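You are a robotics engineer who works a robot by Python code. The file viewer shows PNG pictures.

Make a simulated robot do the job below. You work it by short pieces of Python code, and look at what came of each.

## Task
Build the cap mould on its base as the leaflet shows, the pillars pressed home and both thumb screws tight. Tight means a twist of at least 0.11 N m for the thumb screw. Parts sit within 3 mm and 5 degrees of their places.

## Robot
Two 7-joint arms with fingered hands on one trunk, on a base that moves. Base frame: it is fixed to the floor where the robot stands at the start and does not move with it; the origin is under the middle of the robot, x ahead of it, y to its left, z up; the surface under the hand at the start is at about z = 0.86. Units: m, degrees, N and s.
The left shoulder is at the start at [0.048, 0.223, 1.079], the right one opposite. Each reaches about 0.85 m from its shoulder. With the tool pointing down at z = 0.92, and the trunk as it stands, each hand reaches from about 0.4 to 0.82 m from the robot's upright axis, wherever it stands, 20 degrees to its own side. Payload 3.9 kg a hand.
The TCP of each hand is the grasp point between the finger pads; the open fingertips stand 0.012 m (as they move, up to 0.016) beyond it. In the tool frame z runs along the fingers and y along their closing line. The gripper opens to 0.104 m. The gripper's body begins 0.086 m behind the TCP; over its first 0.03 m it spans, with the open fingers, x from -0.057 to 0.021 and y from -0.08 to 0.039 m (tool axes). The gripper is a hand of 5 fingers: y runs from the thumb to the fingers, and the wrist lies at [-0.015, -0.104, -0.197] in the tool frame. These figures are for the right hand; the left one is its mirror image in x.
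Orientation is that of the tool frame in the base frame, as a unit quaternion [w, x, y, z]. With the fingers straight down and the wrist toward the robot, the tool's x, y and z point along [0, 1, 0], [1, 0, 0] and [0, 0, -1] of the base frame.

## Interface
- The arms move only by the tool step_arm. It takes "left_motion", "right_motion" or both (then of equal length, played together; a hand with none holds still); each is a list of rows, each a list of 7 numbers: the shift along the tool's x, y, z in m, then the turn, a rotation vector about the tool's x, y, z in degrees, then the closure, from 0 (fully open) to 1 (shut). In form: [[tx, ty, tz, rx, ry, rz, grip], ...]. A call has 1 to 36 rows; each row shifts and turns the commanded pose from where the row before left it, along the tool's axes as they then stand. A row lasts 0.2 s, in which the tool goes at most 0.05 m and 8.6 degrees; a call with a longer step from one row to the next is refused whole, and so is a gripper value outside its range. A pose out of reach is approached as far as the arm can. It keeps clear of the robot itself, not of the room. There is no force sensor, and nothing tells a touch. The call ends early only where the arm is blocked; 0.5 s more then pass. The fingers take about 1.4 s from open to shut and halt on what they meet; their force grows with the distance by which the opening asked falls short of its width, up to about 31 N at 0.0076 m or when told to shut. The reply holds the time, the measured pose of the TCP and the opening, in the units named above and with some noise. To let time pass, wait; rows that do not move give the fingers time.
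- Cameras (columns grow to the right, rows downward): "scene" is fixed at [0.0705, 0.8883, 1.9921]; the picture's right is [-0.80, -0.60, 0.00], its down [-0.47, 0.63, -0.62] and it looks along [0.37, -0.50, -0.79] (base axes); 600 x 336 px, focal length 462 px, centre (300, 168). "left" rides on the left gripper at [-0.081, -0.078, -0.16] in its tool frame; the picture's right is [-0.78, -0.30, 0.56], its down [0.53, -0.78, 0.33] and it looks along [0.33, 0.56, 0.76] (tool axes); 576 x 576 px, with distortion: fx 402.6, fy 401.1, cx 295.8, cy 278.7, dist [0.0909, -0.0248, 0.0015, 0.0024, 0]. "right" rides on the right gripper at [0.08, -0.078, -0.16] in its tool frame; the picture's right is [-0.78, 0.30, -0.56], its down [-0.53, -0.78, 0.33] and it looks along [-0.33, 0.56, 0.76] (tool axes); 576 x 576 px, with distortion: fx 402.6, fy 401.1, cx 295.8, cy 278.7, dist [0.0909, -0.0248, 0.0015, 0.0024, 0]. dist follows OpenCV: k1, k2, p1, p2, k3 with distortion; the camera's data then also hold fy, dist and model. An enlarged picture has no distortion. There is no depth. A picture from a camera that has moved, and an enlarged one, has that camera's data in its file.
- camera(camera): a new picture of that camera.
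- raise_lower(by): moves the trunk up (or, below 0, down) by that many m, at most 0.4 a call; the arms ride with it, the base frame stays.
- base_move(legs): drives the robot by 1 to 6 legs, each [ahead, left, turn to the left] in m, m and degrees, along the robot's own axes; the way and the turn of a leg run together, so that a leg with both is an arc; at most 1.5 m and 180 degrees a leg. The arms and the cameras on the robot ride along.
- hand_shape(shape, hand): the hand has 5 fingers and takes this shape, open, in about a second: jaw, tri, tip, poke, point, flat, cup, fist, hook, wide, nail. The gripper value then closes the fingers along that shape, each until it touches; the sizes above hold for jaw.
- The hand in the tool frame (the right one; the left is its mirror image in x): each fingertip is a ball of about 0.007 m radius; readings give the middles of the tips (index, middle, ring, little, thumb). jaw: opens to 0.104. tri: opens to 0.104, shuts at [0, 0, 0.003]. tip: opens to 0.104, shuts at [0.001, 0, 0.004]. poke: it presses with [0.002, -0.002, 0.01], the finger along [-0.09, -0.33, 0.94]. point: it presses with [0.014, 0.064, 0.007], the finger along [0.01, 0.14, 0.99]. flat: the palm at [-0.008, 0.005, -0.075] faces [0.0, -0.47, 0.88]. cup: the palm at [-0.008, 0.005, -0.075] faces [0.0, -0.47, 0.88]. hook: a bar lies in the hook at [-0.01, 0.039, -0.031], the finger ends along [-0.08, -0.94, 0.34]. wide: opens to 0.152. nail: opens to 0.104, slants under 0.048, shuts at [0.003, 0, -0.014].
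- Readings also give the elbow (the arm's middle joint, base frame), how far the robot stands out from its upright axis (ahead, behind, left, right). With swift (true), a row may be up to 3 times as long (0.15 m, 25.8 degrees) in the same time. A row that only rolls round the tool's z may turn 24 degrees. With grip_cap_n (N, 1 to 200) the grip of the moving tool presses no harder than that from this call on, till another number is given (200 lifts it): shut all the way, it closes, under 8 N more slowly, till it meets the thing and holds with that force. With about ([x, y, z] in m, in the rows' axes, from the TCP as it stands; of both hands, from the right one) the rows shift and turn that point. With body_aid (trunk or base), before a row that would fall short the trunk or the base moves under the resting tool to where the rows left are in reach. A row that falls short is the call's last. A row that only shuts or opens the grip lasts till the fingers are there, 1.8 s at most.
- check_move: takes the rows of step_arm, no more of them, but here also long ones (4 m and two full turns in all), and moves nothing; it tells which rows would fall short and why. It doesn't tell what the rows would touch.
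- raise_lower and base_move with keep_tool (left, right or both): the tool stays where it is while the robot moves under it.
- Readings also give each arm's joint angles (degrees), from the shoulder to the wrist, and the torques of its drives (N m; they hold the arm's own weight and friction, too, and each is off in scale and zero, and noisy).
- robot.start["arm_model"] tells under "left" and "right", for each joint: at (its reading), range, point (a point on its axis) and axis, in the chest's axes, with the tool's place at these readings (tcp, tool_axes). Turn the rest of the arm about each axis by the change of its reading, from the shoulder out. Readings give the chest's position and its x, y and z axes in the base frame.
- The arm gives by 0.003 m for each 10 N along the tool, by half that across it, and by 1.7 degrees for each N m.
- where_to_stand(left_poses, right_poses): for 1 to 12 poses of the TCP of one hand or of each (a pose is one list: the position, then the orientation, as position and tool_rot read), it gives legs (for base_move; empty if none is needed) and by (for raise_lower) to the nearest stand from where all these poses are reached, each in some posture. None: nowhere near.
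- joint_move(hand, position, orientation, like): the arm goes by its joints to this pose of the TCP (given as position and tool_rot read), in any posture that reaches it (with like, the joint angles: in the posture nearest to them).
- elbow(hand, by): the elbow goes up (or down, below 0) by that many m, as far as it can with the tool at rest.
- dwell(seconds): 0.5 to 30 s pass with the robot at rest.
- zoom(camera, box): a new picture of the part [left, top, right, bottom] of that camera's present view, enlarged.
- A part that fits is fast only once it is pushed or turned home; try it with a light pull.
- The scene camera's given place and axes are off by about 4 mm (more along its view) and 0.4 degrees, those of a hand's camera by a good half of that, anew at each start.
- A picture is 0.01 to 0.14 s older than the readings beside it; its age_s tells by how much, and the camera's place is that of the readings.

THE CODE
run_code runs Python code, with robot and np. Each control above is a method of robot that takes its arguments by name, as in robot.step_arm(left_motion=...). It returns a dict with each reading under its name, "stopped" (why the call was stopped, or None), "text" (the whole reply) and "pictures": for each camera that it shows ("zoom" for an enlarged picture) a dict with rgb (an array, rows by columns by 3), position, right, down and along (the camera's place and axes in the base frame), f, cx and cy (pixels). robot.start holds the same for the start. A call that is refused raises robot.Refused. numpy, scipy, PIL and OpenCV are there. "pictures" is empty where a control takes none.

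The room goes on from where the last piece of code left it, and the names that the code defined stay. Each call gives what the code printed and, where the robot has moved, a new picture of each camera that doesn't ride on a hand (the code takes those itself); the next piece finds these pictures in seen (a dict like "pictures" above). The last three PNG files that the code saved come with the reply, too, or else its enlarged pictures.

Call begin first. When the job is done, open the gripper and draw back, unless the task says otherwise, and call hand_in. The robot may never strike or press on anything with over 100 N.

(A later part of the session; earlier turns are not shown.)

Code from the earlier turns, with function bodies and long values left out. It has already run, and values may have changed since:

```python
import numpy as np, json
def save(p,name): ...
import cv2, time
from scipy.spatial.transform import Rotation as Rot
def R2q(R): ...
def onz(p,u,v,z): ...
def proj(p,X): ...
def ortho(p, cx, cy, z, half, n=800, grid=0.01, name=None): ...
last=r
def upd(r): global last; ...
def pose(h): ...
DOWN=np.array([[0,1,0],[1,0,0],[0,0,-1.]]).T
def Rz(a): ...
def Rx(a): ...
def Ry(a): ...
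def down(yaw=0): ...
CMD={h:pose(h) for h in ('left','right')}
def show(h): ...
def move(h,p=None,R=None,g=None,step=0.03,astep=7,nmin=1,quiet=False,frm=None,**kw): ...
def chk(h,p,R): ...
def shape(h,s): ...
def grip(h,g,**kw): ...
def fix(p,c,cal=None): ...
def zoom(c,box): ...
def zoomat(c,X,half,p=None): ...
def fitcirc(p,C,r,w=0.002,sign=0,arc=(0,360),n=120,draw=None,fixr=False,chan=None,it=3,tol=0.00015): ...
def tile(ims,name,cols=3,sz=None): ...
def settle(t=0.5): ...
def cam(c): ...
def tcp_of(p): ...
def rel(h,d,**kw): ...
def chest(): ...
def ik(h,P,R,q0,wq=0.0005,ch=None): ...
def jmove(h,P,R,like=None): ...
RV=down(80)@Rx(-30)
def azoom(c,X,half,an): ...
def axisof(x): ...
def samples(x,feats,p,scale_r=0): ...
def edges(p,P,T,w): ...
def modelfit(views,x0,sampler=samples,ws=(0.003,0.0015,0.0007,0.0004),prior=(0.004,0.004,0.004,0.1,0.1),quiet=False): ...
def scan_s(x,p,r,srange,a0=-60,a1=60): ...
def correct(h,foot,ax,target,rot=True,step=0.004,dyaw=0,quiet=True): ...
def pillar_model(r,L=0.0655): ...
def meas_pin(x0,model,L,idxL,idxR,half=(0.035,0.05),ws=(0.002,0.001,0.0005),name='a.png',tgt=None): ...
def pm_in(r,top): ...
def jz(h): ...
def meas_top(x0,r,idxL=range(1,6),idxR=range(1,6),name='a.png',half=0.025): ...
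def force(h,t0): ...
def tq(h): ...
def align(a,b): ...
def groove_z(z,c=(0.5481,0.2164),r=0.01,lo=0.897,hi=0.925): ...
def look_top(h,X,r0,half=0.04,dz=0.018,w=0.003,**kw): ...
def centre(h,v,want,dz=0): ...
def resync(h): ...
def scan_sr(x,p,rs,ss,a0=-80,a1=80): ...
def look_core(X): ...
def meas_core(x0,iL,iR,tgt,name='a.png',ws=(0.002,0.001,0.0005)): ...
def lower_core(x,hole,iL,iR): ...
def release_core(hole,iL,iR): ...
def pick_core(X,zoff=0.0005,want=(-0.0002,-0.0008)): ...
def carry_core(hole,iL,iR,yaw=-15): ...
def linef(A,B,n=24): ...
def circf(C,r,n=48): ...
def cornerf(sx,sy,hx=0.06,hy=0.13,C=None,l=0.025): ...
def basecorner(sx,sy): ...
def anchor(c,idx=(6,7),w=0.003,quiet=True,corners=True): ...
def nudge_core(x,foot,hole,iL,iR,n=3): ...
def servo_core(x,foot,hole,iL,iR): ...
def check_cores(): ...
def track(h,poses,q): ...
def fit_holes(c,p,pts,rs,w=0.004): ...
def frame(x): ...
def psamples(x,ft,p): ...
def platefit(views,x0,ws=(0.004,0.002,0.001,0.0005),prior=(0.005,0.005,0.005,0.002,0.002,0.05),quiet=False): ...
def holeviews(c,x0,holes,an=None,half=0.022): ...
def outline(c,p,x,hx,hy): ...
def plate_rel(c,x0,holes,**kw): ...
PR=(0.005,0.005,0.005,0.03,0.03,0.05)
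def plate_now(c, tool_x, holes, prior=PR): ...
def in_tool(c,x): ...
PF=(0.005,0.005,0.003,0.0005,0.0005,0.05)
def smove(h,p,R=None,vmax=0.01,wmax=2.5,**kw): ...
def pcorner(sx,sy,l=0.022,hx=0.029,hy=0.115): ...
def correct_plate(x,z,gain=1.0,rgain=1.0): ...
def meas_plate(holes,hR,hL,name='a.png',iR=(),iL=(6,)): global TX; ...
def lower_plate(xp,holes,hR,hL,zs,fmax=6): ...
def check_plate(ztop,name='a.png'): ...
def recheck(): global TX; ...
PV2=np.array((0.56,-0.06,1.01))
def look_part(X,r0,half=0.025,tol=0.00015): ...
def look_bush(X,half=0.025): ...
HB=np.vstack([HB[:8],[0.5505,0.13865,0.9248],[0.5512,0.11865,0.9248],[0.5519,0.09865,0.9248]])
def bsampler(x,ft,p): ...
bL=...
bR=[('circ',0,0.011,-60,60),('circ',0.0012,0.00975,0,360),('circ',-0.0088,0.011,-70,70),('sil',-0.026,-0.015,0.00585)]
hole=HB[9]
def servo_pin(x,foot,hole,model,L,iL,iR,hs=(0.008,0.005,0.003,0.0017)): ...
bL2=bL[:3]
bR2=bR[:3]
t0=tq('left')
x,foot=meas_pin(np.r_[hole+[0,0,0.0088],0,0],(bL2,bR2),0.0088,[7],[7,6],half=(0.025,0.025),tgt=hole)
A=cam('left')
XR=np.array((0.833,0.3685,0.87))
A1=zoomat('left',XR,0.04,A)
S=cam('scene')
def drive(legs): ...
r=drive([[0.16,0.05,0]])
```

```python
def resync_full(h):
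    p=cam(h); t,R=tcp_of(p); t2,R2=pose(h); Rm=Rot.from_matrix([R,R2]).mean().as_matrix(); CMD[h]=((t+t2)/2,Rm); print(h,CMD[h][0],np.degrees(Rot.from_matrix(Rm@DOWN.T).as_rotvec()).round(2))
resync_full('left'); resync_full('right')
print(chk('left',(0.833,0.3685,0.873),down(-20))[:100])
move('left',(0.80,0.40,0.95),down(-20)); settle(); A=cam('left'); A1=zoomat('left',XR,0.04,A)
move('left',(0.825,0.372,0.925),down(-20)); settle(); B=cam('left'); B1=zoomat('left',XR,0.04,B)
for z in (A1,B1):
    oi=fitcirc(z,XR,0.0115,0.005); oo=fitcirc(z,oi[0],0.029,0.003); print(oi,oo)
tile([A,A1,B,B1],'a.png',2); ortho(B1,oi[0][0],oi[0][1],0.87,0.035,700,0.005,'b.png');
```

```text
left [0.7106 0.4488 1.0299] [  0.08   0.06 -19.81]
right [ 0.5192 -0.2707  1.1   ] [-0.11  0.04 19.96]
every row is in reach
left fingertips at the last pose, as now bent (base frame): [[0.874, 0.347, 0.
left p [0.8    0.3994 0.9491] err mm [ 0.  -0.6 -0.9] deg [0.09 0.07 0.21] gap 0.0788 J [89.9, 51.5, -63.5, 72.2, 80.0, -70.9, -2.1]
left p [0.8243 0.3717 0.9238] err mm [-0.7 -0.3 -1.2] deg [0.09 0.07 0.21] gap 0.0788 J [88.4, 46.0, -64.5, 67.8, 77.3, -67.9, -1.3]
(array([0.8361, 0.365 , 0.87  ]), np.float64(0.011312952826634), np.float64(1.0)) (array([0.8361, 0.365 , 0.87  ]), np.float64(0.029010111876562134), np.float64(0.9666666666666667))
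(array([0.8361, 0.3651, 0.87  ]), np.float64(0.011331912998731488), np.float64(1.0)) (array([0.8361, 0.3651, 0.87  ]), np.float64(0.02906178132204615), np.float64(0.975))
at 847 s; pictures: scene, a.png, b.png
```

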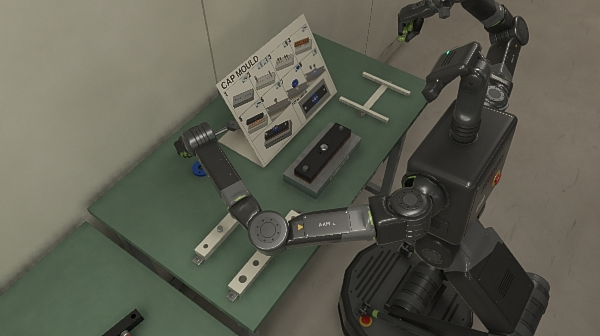

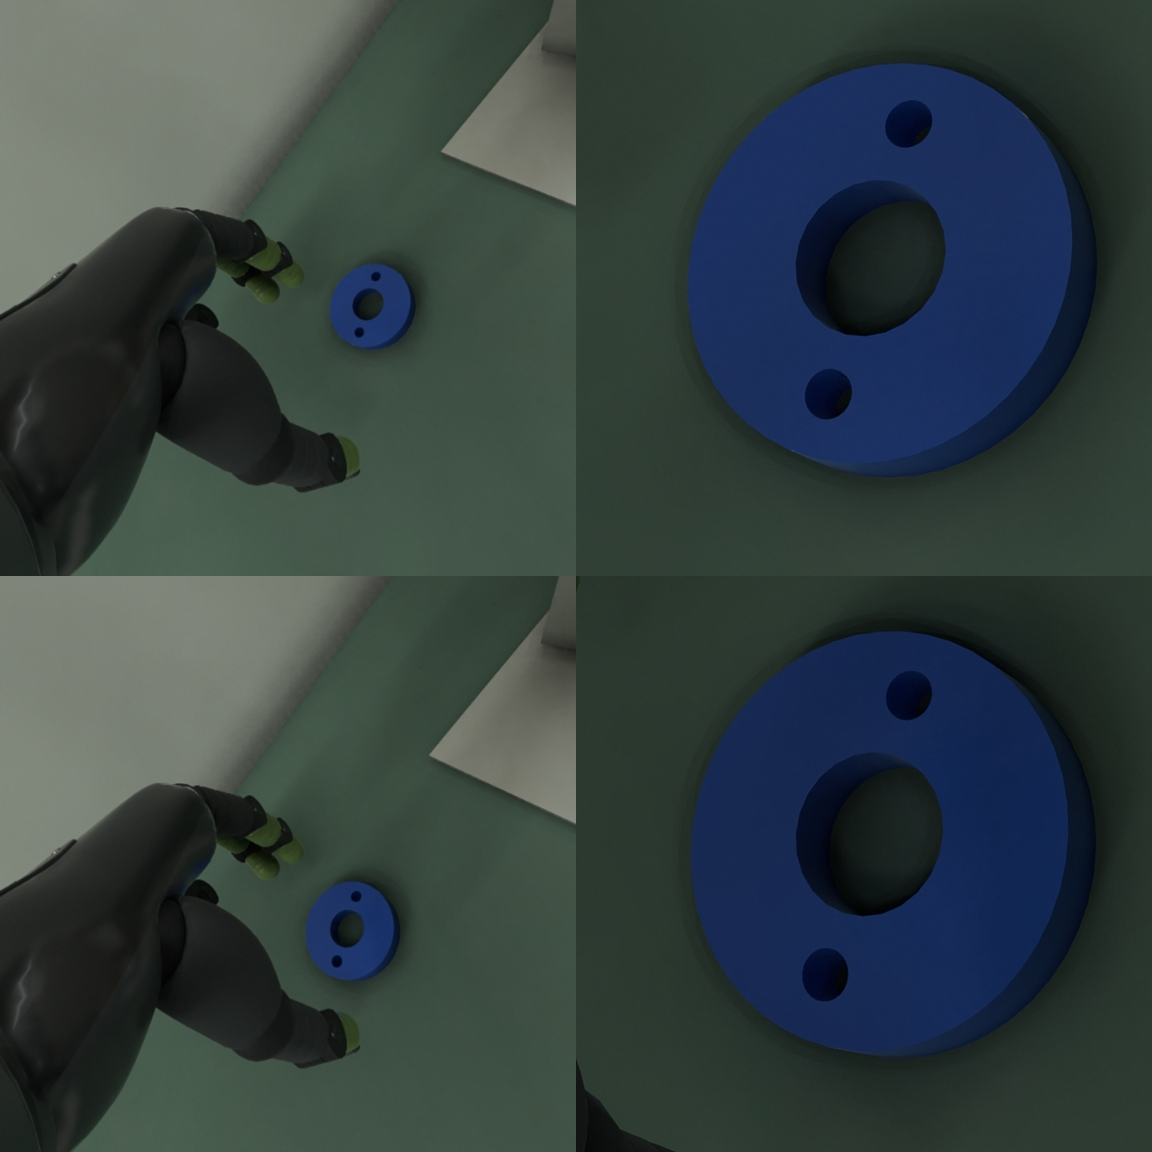

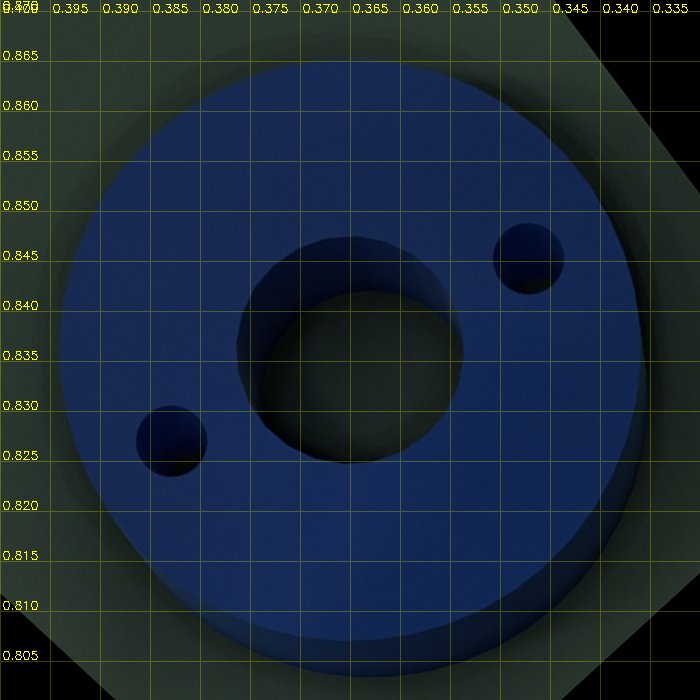

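```python
RF=[circf((0,0,0),0.01133),circf((0,0.02,0),0.0036,30),circf((0,-0.02,0),0.0036,30),circf((0,0,0),0.029,90)]
RF=(np.vstack([f[0] for f in RF]),np.vstack([f[1] for f in RF]))
def ring_rel(x0,prior=PF,ws=(0.003,0.0015,0.0007,0.0004)):
    p=cam('left'); z=zoomat('left',x0[:3],0.036,p); x,ims=platefit([(z,RF)],x0,prior=prior,ws=ws); t,R=tcp_of(z); O,Rr=frame(x); v=R.T@(O-t)
    print('   ring in tool',(v*1000).round(2),'tcp',t); return x,v,ims[0]
xr=np.r_[0.8361,0.365,0.87,0,0,np.radians(26.9)]
move('left',(0.8365,0.365,0.905),down(-10)@Rx(-1.2),quiet=True); grip('left',0.29); settle()
xr,v,d0=ring_rel(xr); want=(0,-0.0005)
centre('left',v,want,-(v[2]-0.014)); xr,v,d0=ring_rel(xr)
centre('left',v,want,-(v[2]-0.005)); xr,v,d0=ring_rel(xr); t0=tq('left')
for k in range(7):
    rel('left',(0,0,-0.001),quiet=True); settle(); F=force('left',t0); xr,v,d1=ring_rel(xr); print('   F',F.round(1))
    if F[2]>1.8: break
tile([d0,d1],'a.png'); print(last['left_fingertips'])
```

```text
grip 0.29 gap 0.0745 [[-0.0087, 0.0435, 0.0039], [0.008, 0.0447, 0.0033], [0.0248, -0.0067, -0.0546], [0.0361, -0.0081, -0.062], [-0.0002, -0.0449, 0.0031]]
fit [0.8357 0.3672 0.8689] tilt deg [ 0.    0.   26.77] inl [0.84]
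   ring in tool [-0.11 -1.16 33.52] tcp [0.8361 0.3672 0.9025]
fit [0.8366 0.3657 0.8681] tilt deg [ 0.01  0.01 26.79] inl [0.84]
   ring in tool [-0.29 -0.41 14.33] tcp [0.8367 0.366  0.8825]
fit [0.8362 0.3659 0.869 ] tilt deg [-0.    0.   26.87] inl [0.82]
   ring in tool [-0.32  0.09  4.82] tcp [0.8361 0.3662 0.8739]
fit [0.8362 0.3659 0.869 ] tilt deg [-0.02 -0.02 26.82] inl [0.79]
   ring in tool [-0.08 -0.26  4.4 ] tcp [0.8364 0.3659 0.8734]
   F [ 0.3  0.3 -0.1]
fit [0.8356 0.3667 0.8684] tilt deg [-0.02 -0.03 26.75] inl [0.78]
   ring in tool [-0.59 -0.47  3.14] tcp [0.8361 0.3672 0.8715]
   F [ 0.3  0.2 -0.2]
fit [0.8348 0.3661 0.8693] tilt deg [-0.05 -0.05 26.83] inl [0.79]
   ring in tool [ 0.32 -0.71  3.06] tcp [0.8354 0.3657 0.8724]
   F [-1.2  0.4  0.5]
fit [0.8355 0.3648 0.8695] tilt deg [-0.06 -0.05 26.7 ] inl [0.77]
   ring in tool [-0.4  -0.83  1.81] tcp [0.8364 0.365  0.8713]
   F [0.4 0.4 0.3]
fit [0.8355 0.3649 0.8694] tilt deg [-0.06 -0.06 26.71] inl [0.79]
   ring in tool [-0.06 -0.48  1.69] tcp [0.836  0.3649 0.8711]
   F [-0.5  0.3  2.4]
[[-0.0087, 0.0435, 0.0039], [0.0091, 0.044, 0.005], [0.0248, -0.0067, -0.0546], [0.0361, -0.0081, -0.062], [0.0003, -0.0446, 0.0025]]
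at 857 s; pictures: scene, a.png
```

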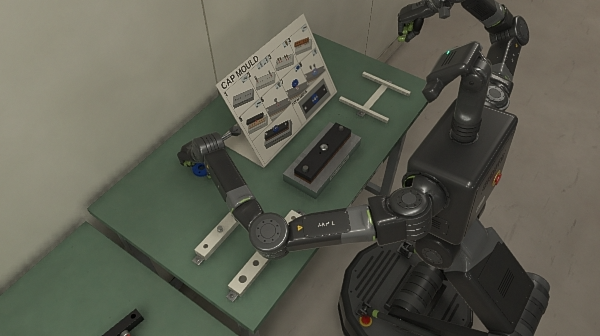

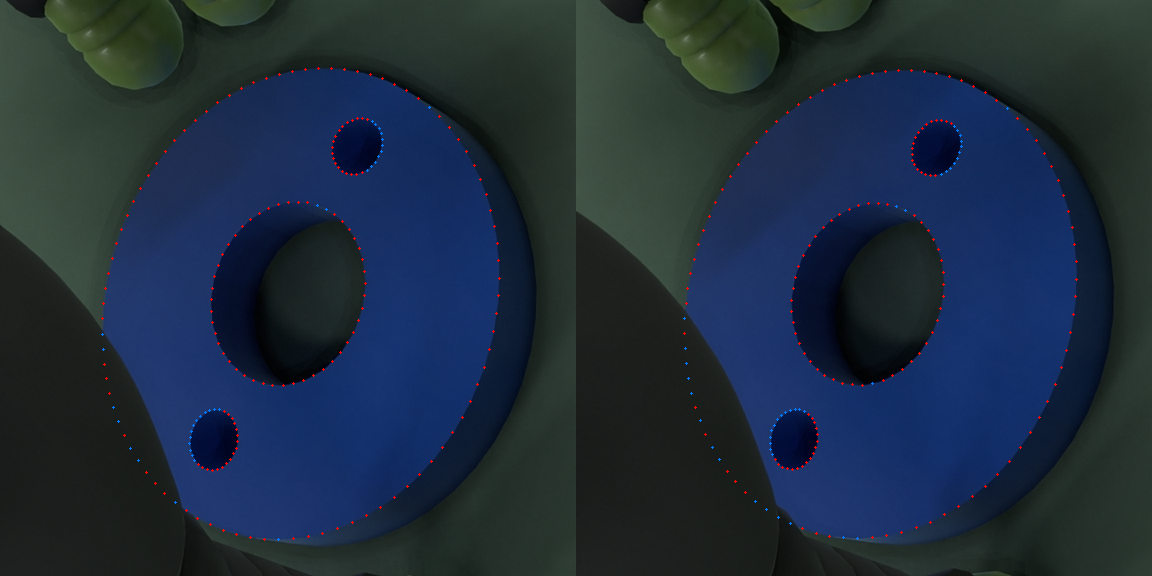

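```python
RF=[circf((0,0,0),0.01133),circf((0,0.02,0),0.0035,30),circf((0,-0.02,0),0.0035,30),circf((0,0,0),0.029,90)]
RF=(np.vstack([f[0] for f in RF]),np.vstack([f[1] for f in RF]))
rel('left',(0,0,0.0015),quiet=True); grip('left',1.0,grip_cap_n=10); settle(1); print(last['left_fingertips'])
xr,v,d0=ring_rel(xr,PR); TR=in_tool('left',xr); t0=tq('left')
rel('left',(0,0,0.008),step=0.002,quiet=True); settle(1); print(force('left',t0).round(1),last['left_fingertips'])
xr,v,d1=ring_rel(plate_now('left',TR,None),PR); TR=in_tool('left',xr); tile([d0,d1],'a.png')
```

```text
grip 1.0 gap 0.0513 [[-0.0085, 0.0322, 0.0036], [0.0097, 0.0331, 0.0039], [0.0247, -0.0074, -0.0571], [0.0359, -0.0082, -0.0636], [-0.001, -0.0349, 0.0028]]
[[-0.0079, 0.0313, 0.0035], [0.0091, 0.0307, 0.0031], [0.0254, -0.0066, -0.0648], [0.0369, -0.0054, -0.0695], [-0.001, -0.0349, 0.0028]]
fit [0.8367 0.3648 0.8698] tilt deg [-0.46 -0.27 27.98] inl [0.88]
   ring in tool [-1.19 -0.91  2.26] tcp [0.8378 0.3658 0.8721]
[ 0.7 -0.3 -0.3] [[-0.0079, 0.0313, 0.0035], [0.0091, 0.0307, 0.0031], [0.0259, -0.0034, -0.0657], [0.0373, -0.0056, -0.0708], [-0.0001, -0.035, 0.0034]]
fit [0.8357 0.3658 0.8765] tilt deg [-0.8   0.01 27.79] inl [0.84]
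   ring in tool [-1.16 -0.88  2.18] tcp [0.8368 0.3668 0.8787]
at 863 s; pictures: scene, a.png
```

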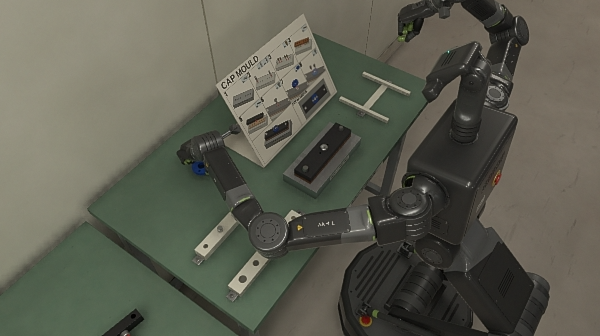

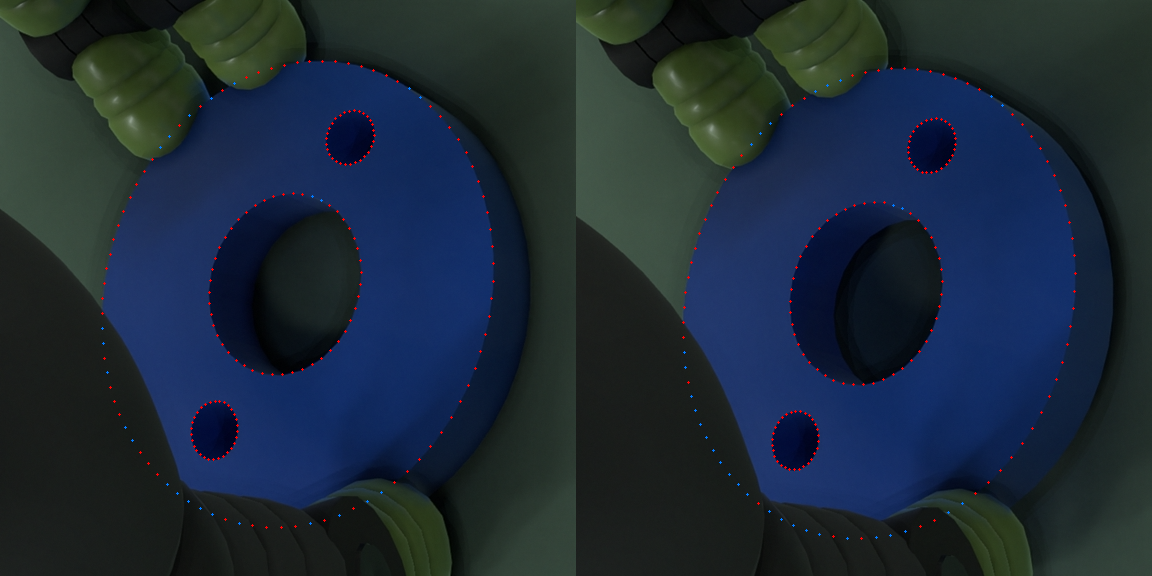

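```python
smove('left',CMD['left'][0]+[0,0,0.09],vmax=0.012); smove('left',(0.74,0.385,0.97),vmax=0.015); settle()
xr,v,d1=ring_rel(plate_now('left',TR,None),PR); TR=in_tool('left',xr)
c0,Rc=chest(); print(c0,last['robot x, y, heading'])
for dy in (0.0,-0.06):
    ch=(np.array([0.009,dy,1.084]),Rc); q=np.array([93,41,-70,103,68,-77,36.]); print('dy',dy)
    for yaw in (-25,0,20,40,20,-25,-60,-90,-110,-130,-150):
        q,e=ik('left',np.array((0.551,0.12,0.945)),down(yaw),q,wq=0.002,ch=ch); print('  ',yaw,q.round(),round(e,2))
```

```text
fit [0.7388 0.3851 0.9657] tilt deg [-0.77  0.05 28.06] inl [0.85]
   ring in tool [-1.12 -0.8   2.34] tcp [0.7398 0.386  0.9681]
[0.1698 0.05   1.0837] [0.1649, 0.0516, -0.2]
dy 0.0
   -25 [ 91.  41. -70. 104.  68. -76.  36.] 0.0
   0 [ 93.  37. -73. 106.  56. -90.  64.] 0.0
   20 [  94.   31.  -74.  103.   52. -103.   83.] 0.0
   40 [  95.   25.  -76.   97.   52. -114.  100.] 0.0
   20 [  95.   31.  -75.  103.   53. -102.   84.] 0.0
   -25 [ 90.  41. -69. 104.  67. -77.  36.] 0.0
   -60 [ 85.  39. -61.  92.  88. -75. -11.] 0.0
   -90 [ 86.  32. -57.  76. 101. -88. -47.] 0.0
   -110 [  88.   26.  -57.   64.  105. -100.  -68.] 0.0
   -130 [  91.   18.  -59.   51.  106. -112.  -89.] 0.0
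   -150 [ 103.   13.  -90.   39.  126. -114. -115.] 0.0
dy -0.06
   -25 [ 90.  50. -69. 104.  72. -73.  28.] 0.0
   0 [ 92.  46. -71. 108.  59. -86.  58.] 0.0
   20 [ 93.  40. -72. 107.  53. -99.  78.] 0.0
   40 [  93.   34.  -73.  102.   51. -112.   95.] 0.0
   20 [  93.   40.  -72.  107.   53. -100.   78.] 0.0
   -25 [ 87.  49. -65. 104.  70. -75.  28.] 0.0
   -60 [ 83.  46. -57.  91.  92. -77. -19.] 0.0
   -90 [ 85.  38. -55.  75. 103. -92. -53.] 0.0
   -110 [  88.   31.  -56.   63.  106. -104.  -73.] 0.0
   -130 [  92.   25.  -62.   51.  108. -114.  -94.] 0.0
   -150 [ 107.   19. -100.   41.  132. -114. -122.] 0.0
at 868 s; pictures: scene, 3720_zoom.png
```

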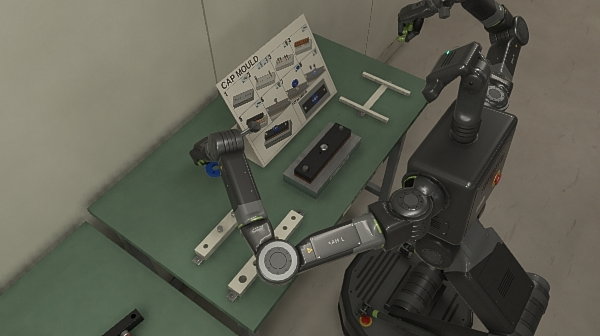

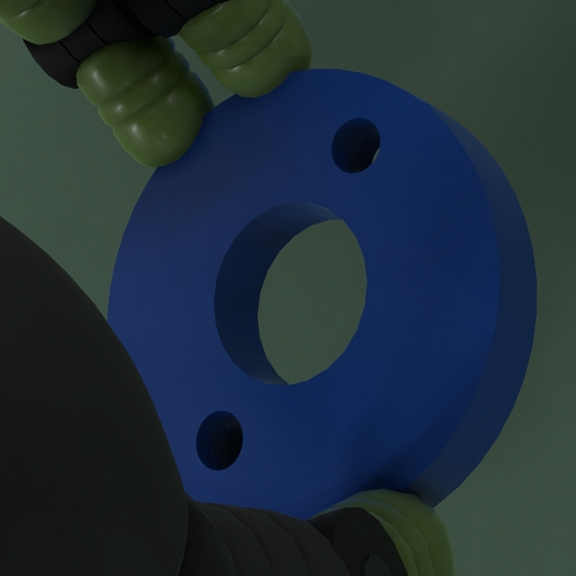

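```python
r=drive([[-0.155,-0.05,0]]); resync_full('left'); resync_full('right')
xr,v,d1=ring_rel(plate_now('left',TR,None),PR); TR=in_tool('left',xr)
move('right',(0.50,-0.20,1.06),down(50)@Rx(-15),quiet=True); move('right',PV2,RV); settle()
aR=anchor('right',[6,7,8,10],w=0.003,quiet=False)
p=aR[1]; d=np.array(p['rgb']).copy()
for u,v in proj(p,np.vstack([HB[6:11]]+[basecorner(a,b)[0] for a in (1,-1) for b in (1,-1)])): cv2.circle(d,(int(round(u)),int(round(v))),1,(255,0,0),-1)
save({'rgb':d},'a.png')
```

```text
[ 0.0059 -0.002   0.2   ]
left p [0.5849 0.3382 0.9696] err mm [ 6.2  2.8 -0.4] deg [ 0.17 -0.2  -0.63] gap 0.0503 J [90.0, 61.1, -63.8, 93.7, 74.0, -73.9, 20.5]
right p [ 0.363  -0.3196  1.0996] err mm [ 0.6  2.2 -0.4] deg [ 0.02  0.05 -0.41] gap 0.0001 J [107.5, 80.8, -51.6, 121.7, 102.7, -95.7, 25.4]
left [0.5844 0.3379 0.9689] [  0.1   -1.29 -10.18]
right [ 0.3628 -0.3197  1.099 ] [-0.06  0.05 19.89]
fit [0.583  0.3366 0.9659] tilt deg [-0.68  0.02 28.02] inl [0.88]
   ring in tool [-1.12 -0.8   2.33] tcp [0.5839 0.3375 0.9682]
right p [ 0.5599 -0.0601  1.01  ] err mm [-0.1 -0.1  0. ] deg [0.03 0.05 0.04] gap 0.0001 J [80.4, 37.8, -53.1, 84.8, 116.2, -61.6, -42.9]
anchor right [6, 7, 10] 7 lines [ 0.53 -0.49  1.45] [ 0.   -0.07  0.02] res 2.4
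at 876 s; pictures: scene, a.png
```

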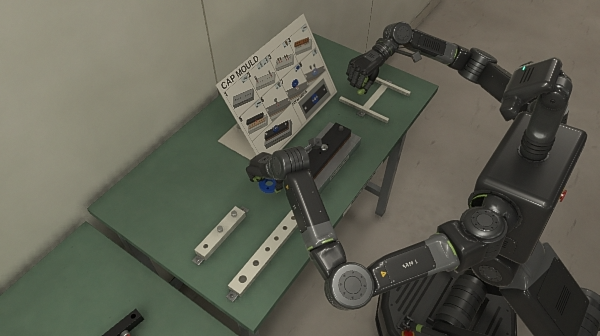

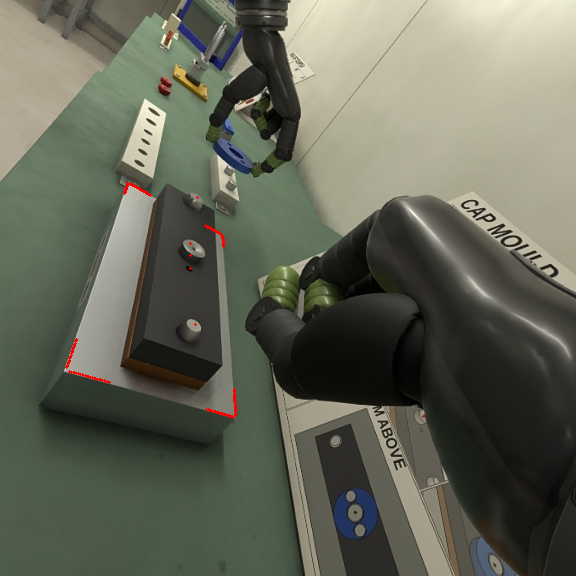

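```python
YK=np.degrees(np.arctan2(-(HB[8]-HB[10])[0],(HB[8]-HB[10])[1])); print(YK)
RC=np.array([0.5511,0.1186,0.9348])
def meas_ring(name='a.png',iL=(7,),iR=(6,7)):
    global TR
    x0=plate_now('left',TR,None); p=cam('left'); z=zoomat('left',x0[:3],0.036,p); x1,_=platefit([(z,RF)],x0,prior=PR,ws=(0.002,0.001,0.0005),quiet=True); TR=in_tool('left',x1)
    aL=anchor('left',iL); aR=anchor('right',iR); zL=fix(z,'left',aL[0]); zR=azoom('right',x1[:3],0.036,aR)
    x,ims=platefit([(zL,RF),(zR,RF)],x1,prior=PR,ws=(0.002,0.001,0.0005),quiet=True)
    print('ring off',((x[:3]-RC)*1000).round(2),'tilt',np.degrees(x[3:5]).round(2),'yaw err %.2f'%(np.degrees(x[5])-YK),'in tool',(TR[0]*1000).round(1))
    if name: tile(ims,name)
    return x
def correct_ring(x,h,gain=1.0,rgain=1.0,vmax=0.003,wmax=1.0):
    O,R=frame(x); dR=Rot.from_rotvec(rgain*Rot.from_matrix(Rz(YK)@R.T).as_rotvec()).as_matrix(); tgt=np.r_[O[:2]+(RC[:2]-O[:2])*gain,RC[2]+h]
    p,Rc=CMD['left']; smove('left',tgt+dR@(p-O),dR@Rc,vmax=vmax,wmax=wmax); settle()
correct_ring(xr,0.030,vmax=0.015,wmax=3); xr=meas_ring()
correct_ring(xr,0.018); xr=meas_ring()
correct_ring(xr,0.0145,0.55,0.6); xr=meas_ring()
correct_ring(xr,0.012,0.55,0.6); xr=meas_ring()
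```

```text
2.004534032105843
ring off [ 0.92  0.52 30.62] tilt [-0.19  0.12] yaw err 0.09 in tool [-1.1 -0.8  2.3]
ring off [-0.41  0.27 18.84] tilt [-0.19  0.2 ] yaw err 0.12 in tool [-1.2 -0.8  2.2]
ring off [ 0.15 -0.53 14.05] tilt [ 0.12 -0.24] yaw err -0.33 in tool [-1.2 -0.8  2.2]
ring off [ 0.33  0.42 11.99] tilt [ 0.13 -0.18] yaw err 0.17 in tool [-1.2 -0.9  2.1]
at 887 s; pictures: scene, a.png
```

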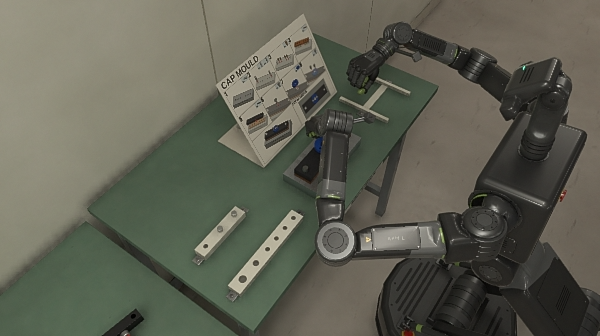

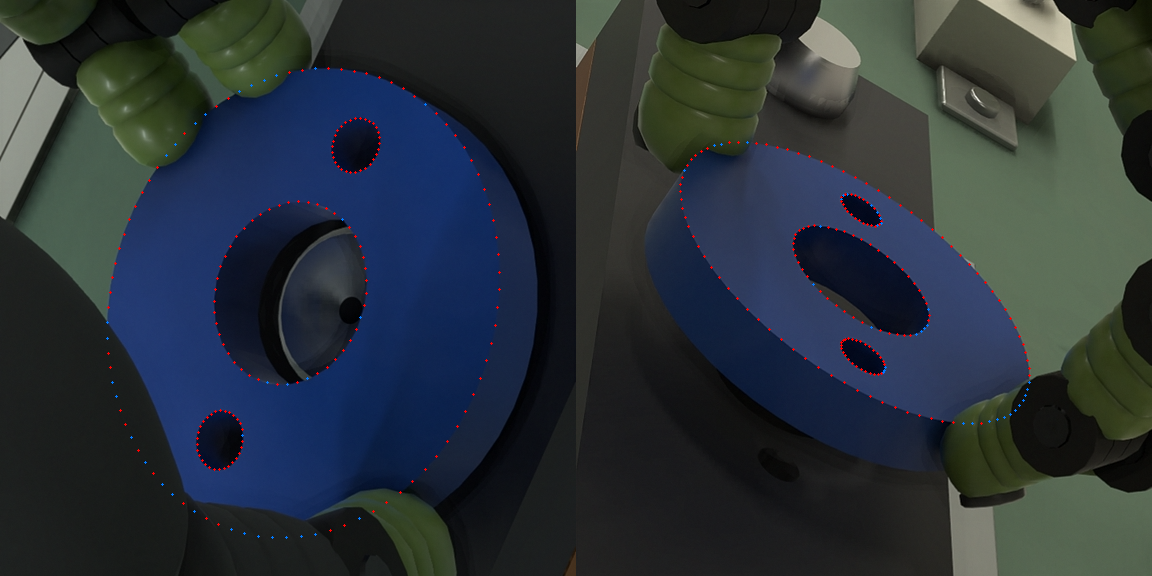

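```python
t0=tq('left')
for h in (0.009,0.006,0.003,0.001):
    correct_ring(xr,h,0.4,0.5); xr=meas_ring(); F=force('left',t0); print('   F',F.round(1))
    if xr[2]-RC[2]-h>0.0015 or F[2]>3 or np.degrees(np.abs(xr[3:5])).max()>2.5: print('blocked'); break
```

```text
ring off [-0.09  0.11  9.35] tilt [ 2.58 -2.13] yaw err -0.05 in tool [-1.5 -1.1  2.1]
   F [ 0.3 -0.   0. ]
blocked
at 888 s; pictures: scene, a.png
```

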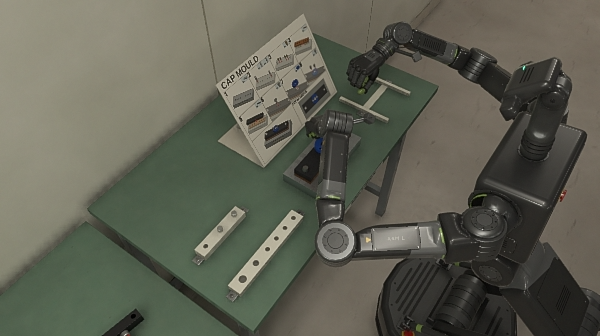

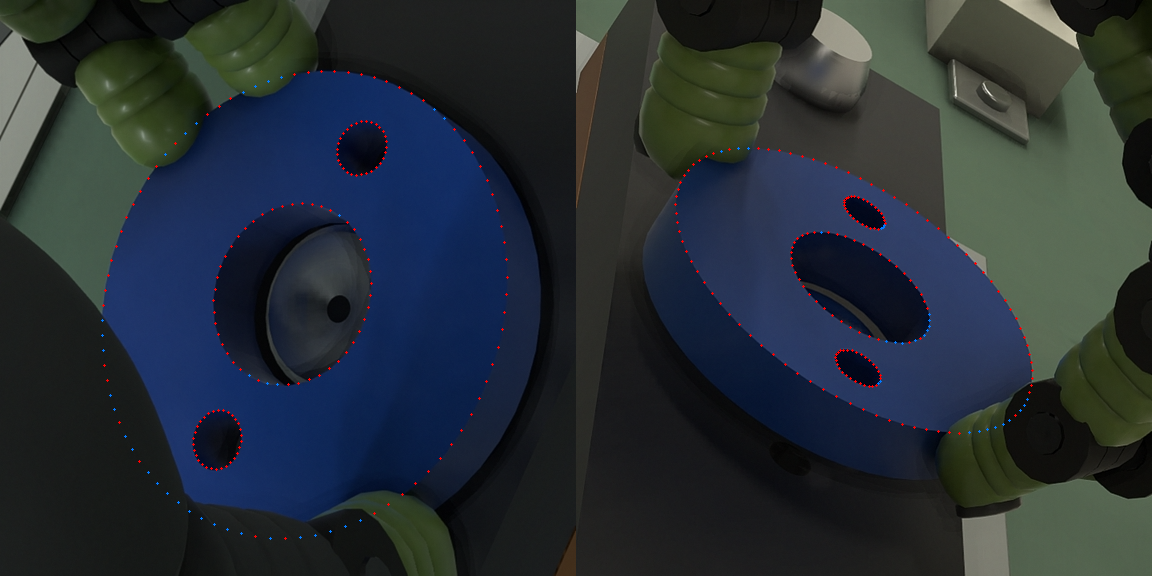

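```python
def bush_through():
    aL=anchor('left',[7]); aR=anchor('right',[6,7]); zL=azoom('left',RC,0.015,aL); zR=azoom('right',RC,0.015,aR)
    x,ims=modelfit([(zL,[('circ',0.0012,0.00975,130,230)]),(zR,[('circ',0.0012,0.00975,150,210)])],np.r_[RC-[0,0,0.0012],0,0],ws=(0.0008,0.0005,0.0003),prior=(0.001,0.001,0.0001,0.001,0.001),quiet=True)
    print('bush off',((x[:3]+[0,0,0.0012]-RC)*1000).round(2), 'centre hole',((fitcirc(zL,RC-[0,0,0.0025],0.0015,0.0012,sign=1)[0]-RC)*1000).round(2)); tile(ims,'b.png'); return x
bush_through(); O,R=frame(xr); print('ring bottom',((O-R[:,2]*0.01-RC)*1000).round(2))
```

```text
bush off [ 0.22 -0.12 -0.01] centre hole [ 0.16  0.22 -2.5 ]
ring bottom [ 0.26  0.57 -0.64]
at 888 s; pictures: b.png
```

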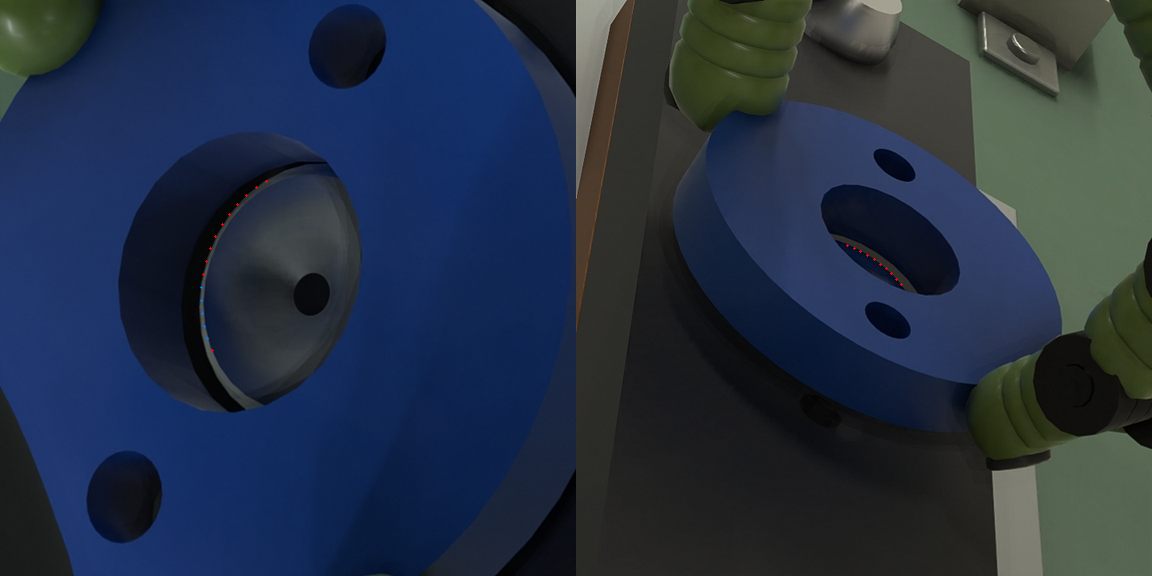

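```python
RC[:2]=[0.55125,0.1187]
correct_ring(xr,0.0092,0.7,0.9,wmax=0.6); xr=meas_ring(); t0=tq('left')
for h in (0.007,0.0045,0.002,0.0005):
    if np.degrees(np.abs(xr[3:5])).max()>3.5: print('tilted'); break
    correct_ring(xr,h,0.4,0.6); xr=meas_ring(); F=force('left',t0); print('   F',F.round(1))
    if xr[2]-RC[2]-h>0.0015 or F[2]>3: print('blocked'); break
```

```text
ring off [-0.06 -0.61  9.51] tilt [ 0.31 -0.14] yaw err -0.09 in tool [-1.5 -1.2  2.1]
ring off [-0.18 -0.63  5.9 ] tilt [-0.69  1.02] yaw err -0.33 in tool [-1.1 -1.   2.2]
   F [-0.3  0.8  0.6]
ring off [-0.88 -0.46  5.39] tilt [-0.42  0.72] yaw err 0.36 in tool [-1.6 -1.   2.2]
   F [-0.5  0.4  0.8]
ring off [-0.77 -0.53  1.28] tilt [-0.59  0.02] yaw err 0.53 in tool [-1.6 -1.   2.3]
   F [ 1.1 -0.3  0.1]
ring off [-0.09 -0.4   0.81] tilt [-0.6   0.72] yaw err 0.19 in tool [-1.7 -1.   2.3]
   F [ 1.1 -1.1  0. ]
at 897 s; pictures: scene, a.png
```

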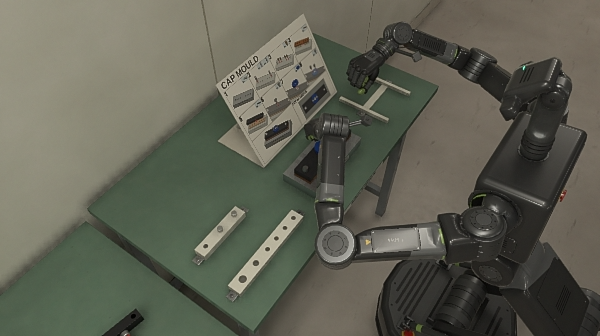

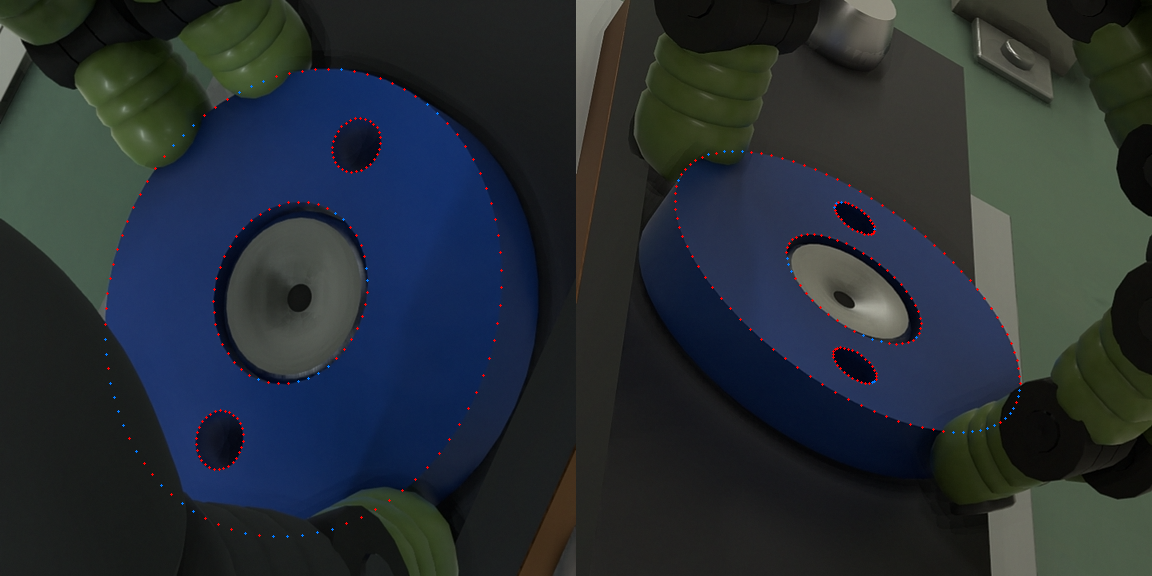

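```python
RC[:2]=HB[9][:2]
rel('left',(0,0.0003,-0.0012),quiet=True); settle(); xr=meas_ring(); print(force('left',t0).round(1))
grip('left',0.27); rel('left',(0,0,0.03),step=0.006,quiet=True); settle()
def ring_world(name='a.png',x0=None):
    aL=anchor('left',[7]); aR=anchor('right',[6,7]); zL=azoom('left',RC,0.036,aL); zR=azoom('right',RC,0.036,aR)
    x,ims=platefit([(zL,RF),(zR,RF)],np.r_[RC,0,0,np.radians(YK)] if x0 is None else x0,prior=PR,ws=(0.0015,0.001,0.0005),quiet=True); O,R=frame(x)
    print('ring off',((x[:3]-RC)*1000).round(2),'tilt',np.degrees(x[3:5]).round(2),'yaw err %.2f'%(np.degrees(x[5])-YK),'holes off',((O+R@[0,0.02,0]-HB[8])[:2]*1000).round(2),((O+R@[0,-0.02,0]-HB[10])[:2]*1000).round(2))
    tile(ims,name); return x
xr=ring_world()
```

```text
ring off [-0.4   0.06  0.01] tilt [0.09 0.03] yaw err -0.13 in tool [-1.7 -1.1  2. ]
[0.2 0.3 2. ]
grip 0.27 gap 0.0753 [[-0.0092, 0.0453, 0.0039], [0.0094, 0.0455, 0.0039], [0.0252, -0.0066, -0.0549], [0.0369, -0.0089, -0.0634], [0.0001, -0.0462, 0.0033]]
ring off [-0.48  0.11 -0.02] tilt [ 0.1  -0.01] yaw err -0.17 holes off [-0.42  0.1 ] [-0.54  0.12]
at 901 s; pictures: scene, a.png
```

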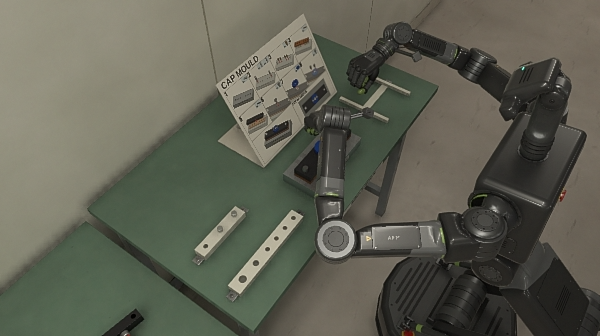

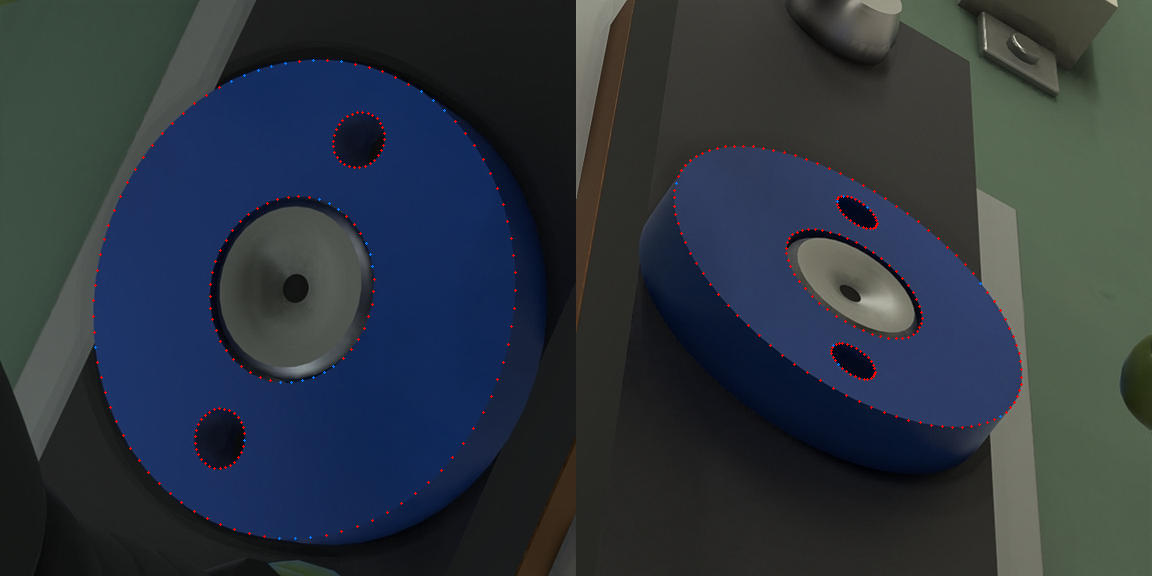

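```python
SC=[np.array([0.6320,0.4415,0.895]),np.array([0.6301,0.5015,0.895])]
def look_screw(X,half=0.025):
    p=cam('left'); z=zoomat('left',X-[0,0,0.005],half,p); t,R=tcp_of(z)
    x,ims=modelfit([(z,[('circ',0,0.0078,0,360),('circ',-0.013,0.0078,-75,75),('sil',-0.011,-0.003,0.0079)])],np.r_[X,0,0],ws=(0.003,0.0015,0.0008),prior=(0.003,0.003,0.0002,0.003,0.003),quiet=True); v=R.T@(x[:3]-t)
    print('screw',x[:3],'tool',(v*1000).round(2),'tcp',t,'read',pose('left')[0],'cmd',CMD['left'][0]); return v,ims[0]
rel('left',(0,0,0.03),quiet=True); grip('left',0.66)
X=SC[0]; move('left',np.r_[X[:2],0.99],down(-15),quiet=True); move('left',X+[0,0,0.03],step=0.015,quiet=True); settle(); resync('left')
want=(-0.0002,-0.0008)
v,d0=look_screw(X); centre('left',v,want,-(v[2]-0.012)); v,d1=look_screw(X)
tile([d0,d1],'a.png')
```

```text
grip 0.66 gap 0.0357 [[-0.0091, 0.0249, 0.0042], [0.0092, 0.0252, 0.0046], [0.0253, -0.0069, -0.0546], [0.0359, -0.009, -0.061], [0.0004, -0.0262, 0.0042]]
resync [-1.2 -0.   0.8]
screw [0.6317 0.4418 0.895 ] tool [ 0.05  1.27 30.  ] tcp [0.6306 0.4422 0.925 ] read [0.6311 0.4407 0.9265] cmd [0.6308 0.4415 0.9258]
screw [0.6322 0.4417 0.8952] tool [ 0.73 -1.9  12.71] tcp [0.6339 0.4406 0.9079] read [0.634  0.4392 0.908 ] cmd [0.6329 0.4412 0.9078]
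at 910 s; pictures: scene, a.png
```

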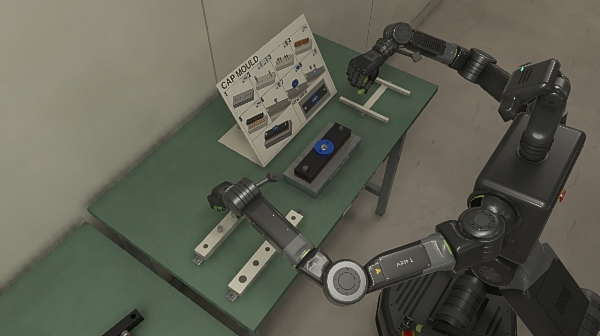

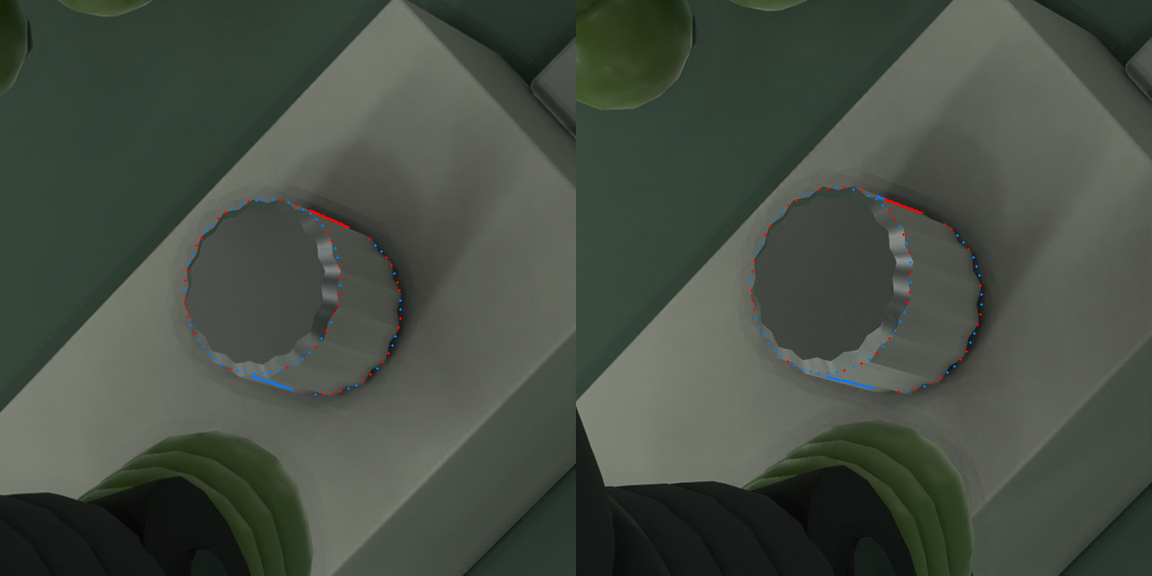

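```python
import inspect
X=SC[0].copy(); want=(-0.0002,-0.0008)
v,im=look_screw(X)
pl=cam('left'); 
zs=zoomat('scene',np.array([0.63,0.47,0.89]),0.07,cam('scene'))
tile([im,pl['rgb'],zs['rgb']],'a.png')
print(last['left_joint angles'], last['left_fingertips'])
print(robot.start['arm_model']['left'].keys() if isinstance(robot.start['arm_model']['left'],dict) else '')
print(robot.start['arm_model']['left'])
```

```text
screw [0.6322 0.4417 0.8951] tool [ 0.74 -1.9  12.72] tcp [0.6339 0.4406 0.9079] read [0.634  0.4392 0.908 ] cmd [0.6329 0.4412 0.9078]
[85.1, 57.9, -62.2, 66.9, 83.0, -66.3, -9.5] [[-0.0091, 0.0249, 0.0042], [0.0092, 0.0252, 0.0046], [0.0253, -0.0069, -0.0546], [0.0359, -0.009, -0.061], [0.0004, -0.0262, 0.0042]]
dict_keys(['at', 'range', 'point', 'axis', 'slides', 'tcp', 'tool_axes'])
{'at': [25.22, 108.18, 25.54, 102.9, 107.8, -91.17, 20.05], 'range': [[-66.0, 170.0], [-23.0, 147.0], [-147.0, 147.0], [2.0, 144.0], [-164.0, 164.0], [-115.0, 115.0], [-172.0, 172.0]], 'point': [[0.0393, 0.151, 0.0009], [0.0393, 0.2205, 0.0011], [0.0262, 0.3139, 0.029], [0.0084, 0.5288, 0.1093], [0.072, 0.5134, 0.1833], [0.2067, 0.4426, 0.3216], [0.2453, 0.4427, 0.2825]], 'axis': [[0.0003, -1.0, -0.0023], [0.9044, -0.0007, 0.4266], [0.1334, -0.9494, -0.2843], [0.7556, 0.283, -0.5907], [-0.6549, 0.3445, -0.6727], [-0.2434, -0.9388, -0.2438], [-0.7019, -0.003, 0.7122]], 'slides': [False, False, False, False, False, False, False], 'tcp': [0.3363, 0.4283, 0.1398], 'tool_axes': [[-0.0008, 1.0, 0.0034], [0.9913, 0.0003, 0.1319], [0.1319, 0.0035, -0.9913]]}
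at 910 s; pictures: a.png
```

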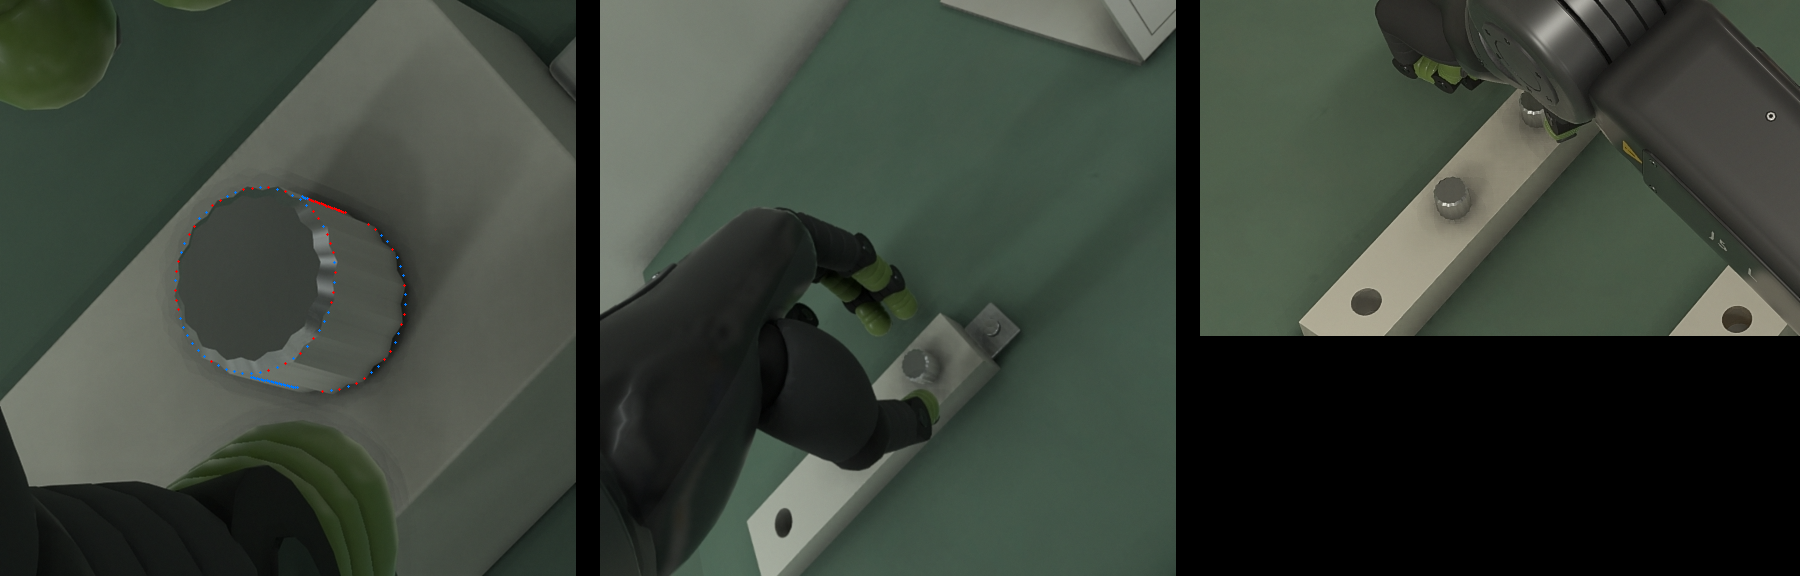

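```python
centre('left',v,want,-0.008)
v,im=look_screw(X)
t0=tq('left')
vv=np.array([want[0]+(v[0]-want[0])*0.6,want[1]+(v[1]-want[1])*0.6,0])
centre('left',vv,want,-(v[2]-0.0003))
print(force('left',t0))
v,im2=look_screw(X)
tile([im,im2],'a.png')
```

```text
screw [0.633  0.4416 0.8952] tool [ 0.15 -0.71  5.05] tcp [0.6336 0.4413 0.9002] read [0.6329 0.4409 0.9   ] cmd [0.6321 0.4424 0.8998]
[ 0.1511 -0.2363 -0.6022]
screw [0.6303 0.4396 0.8987] tool [-1.92 -2.27 -5.03] tcp [0.6329 0.4408 0.8936] read [0.6322 0.4426 0.8964] cmd [0.6322 0.4425 0.895 ]
at 912 s; pictures: scene, a.png
```

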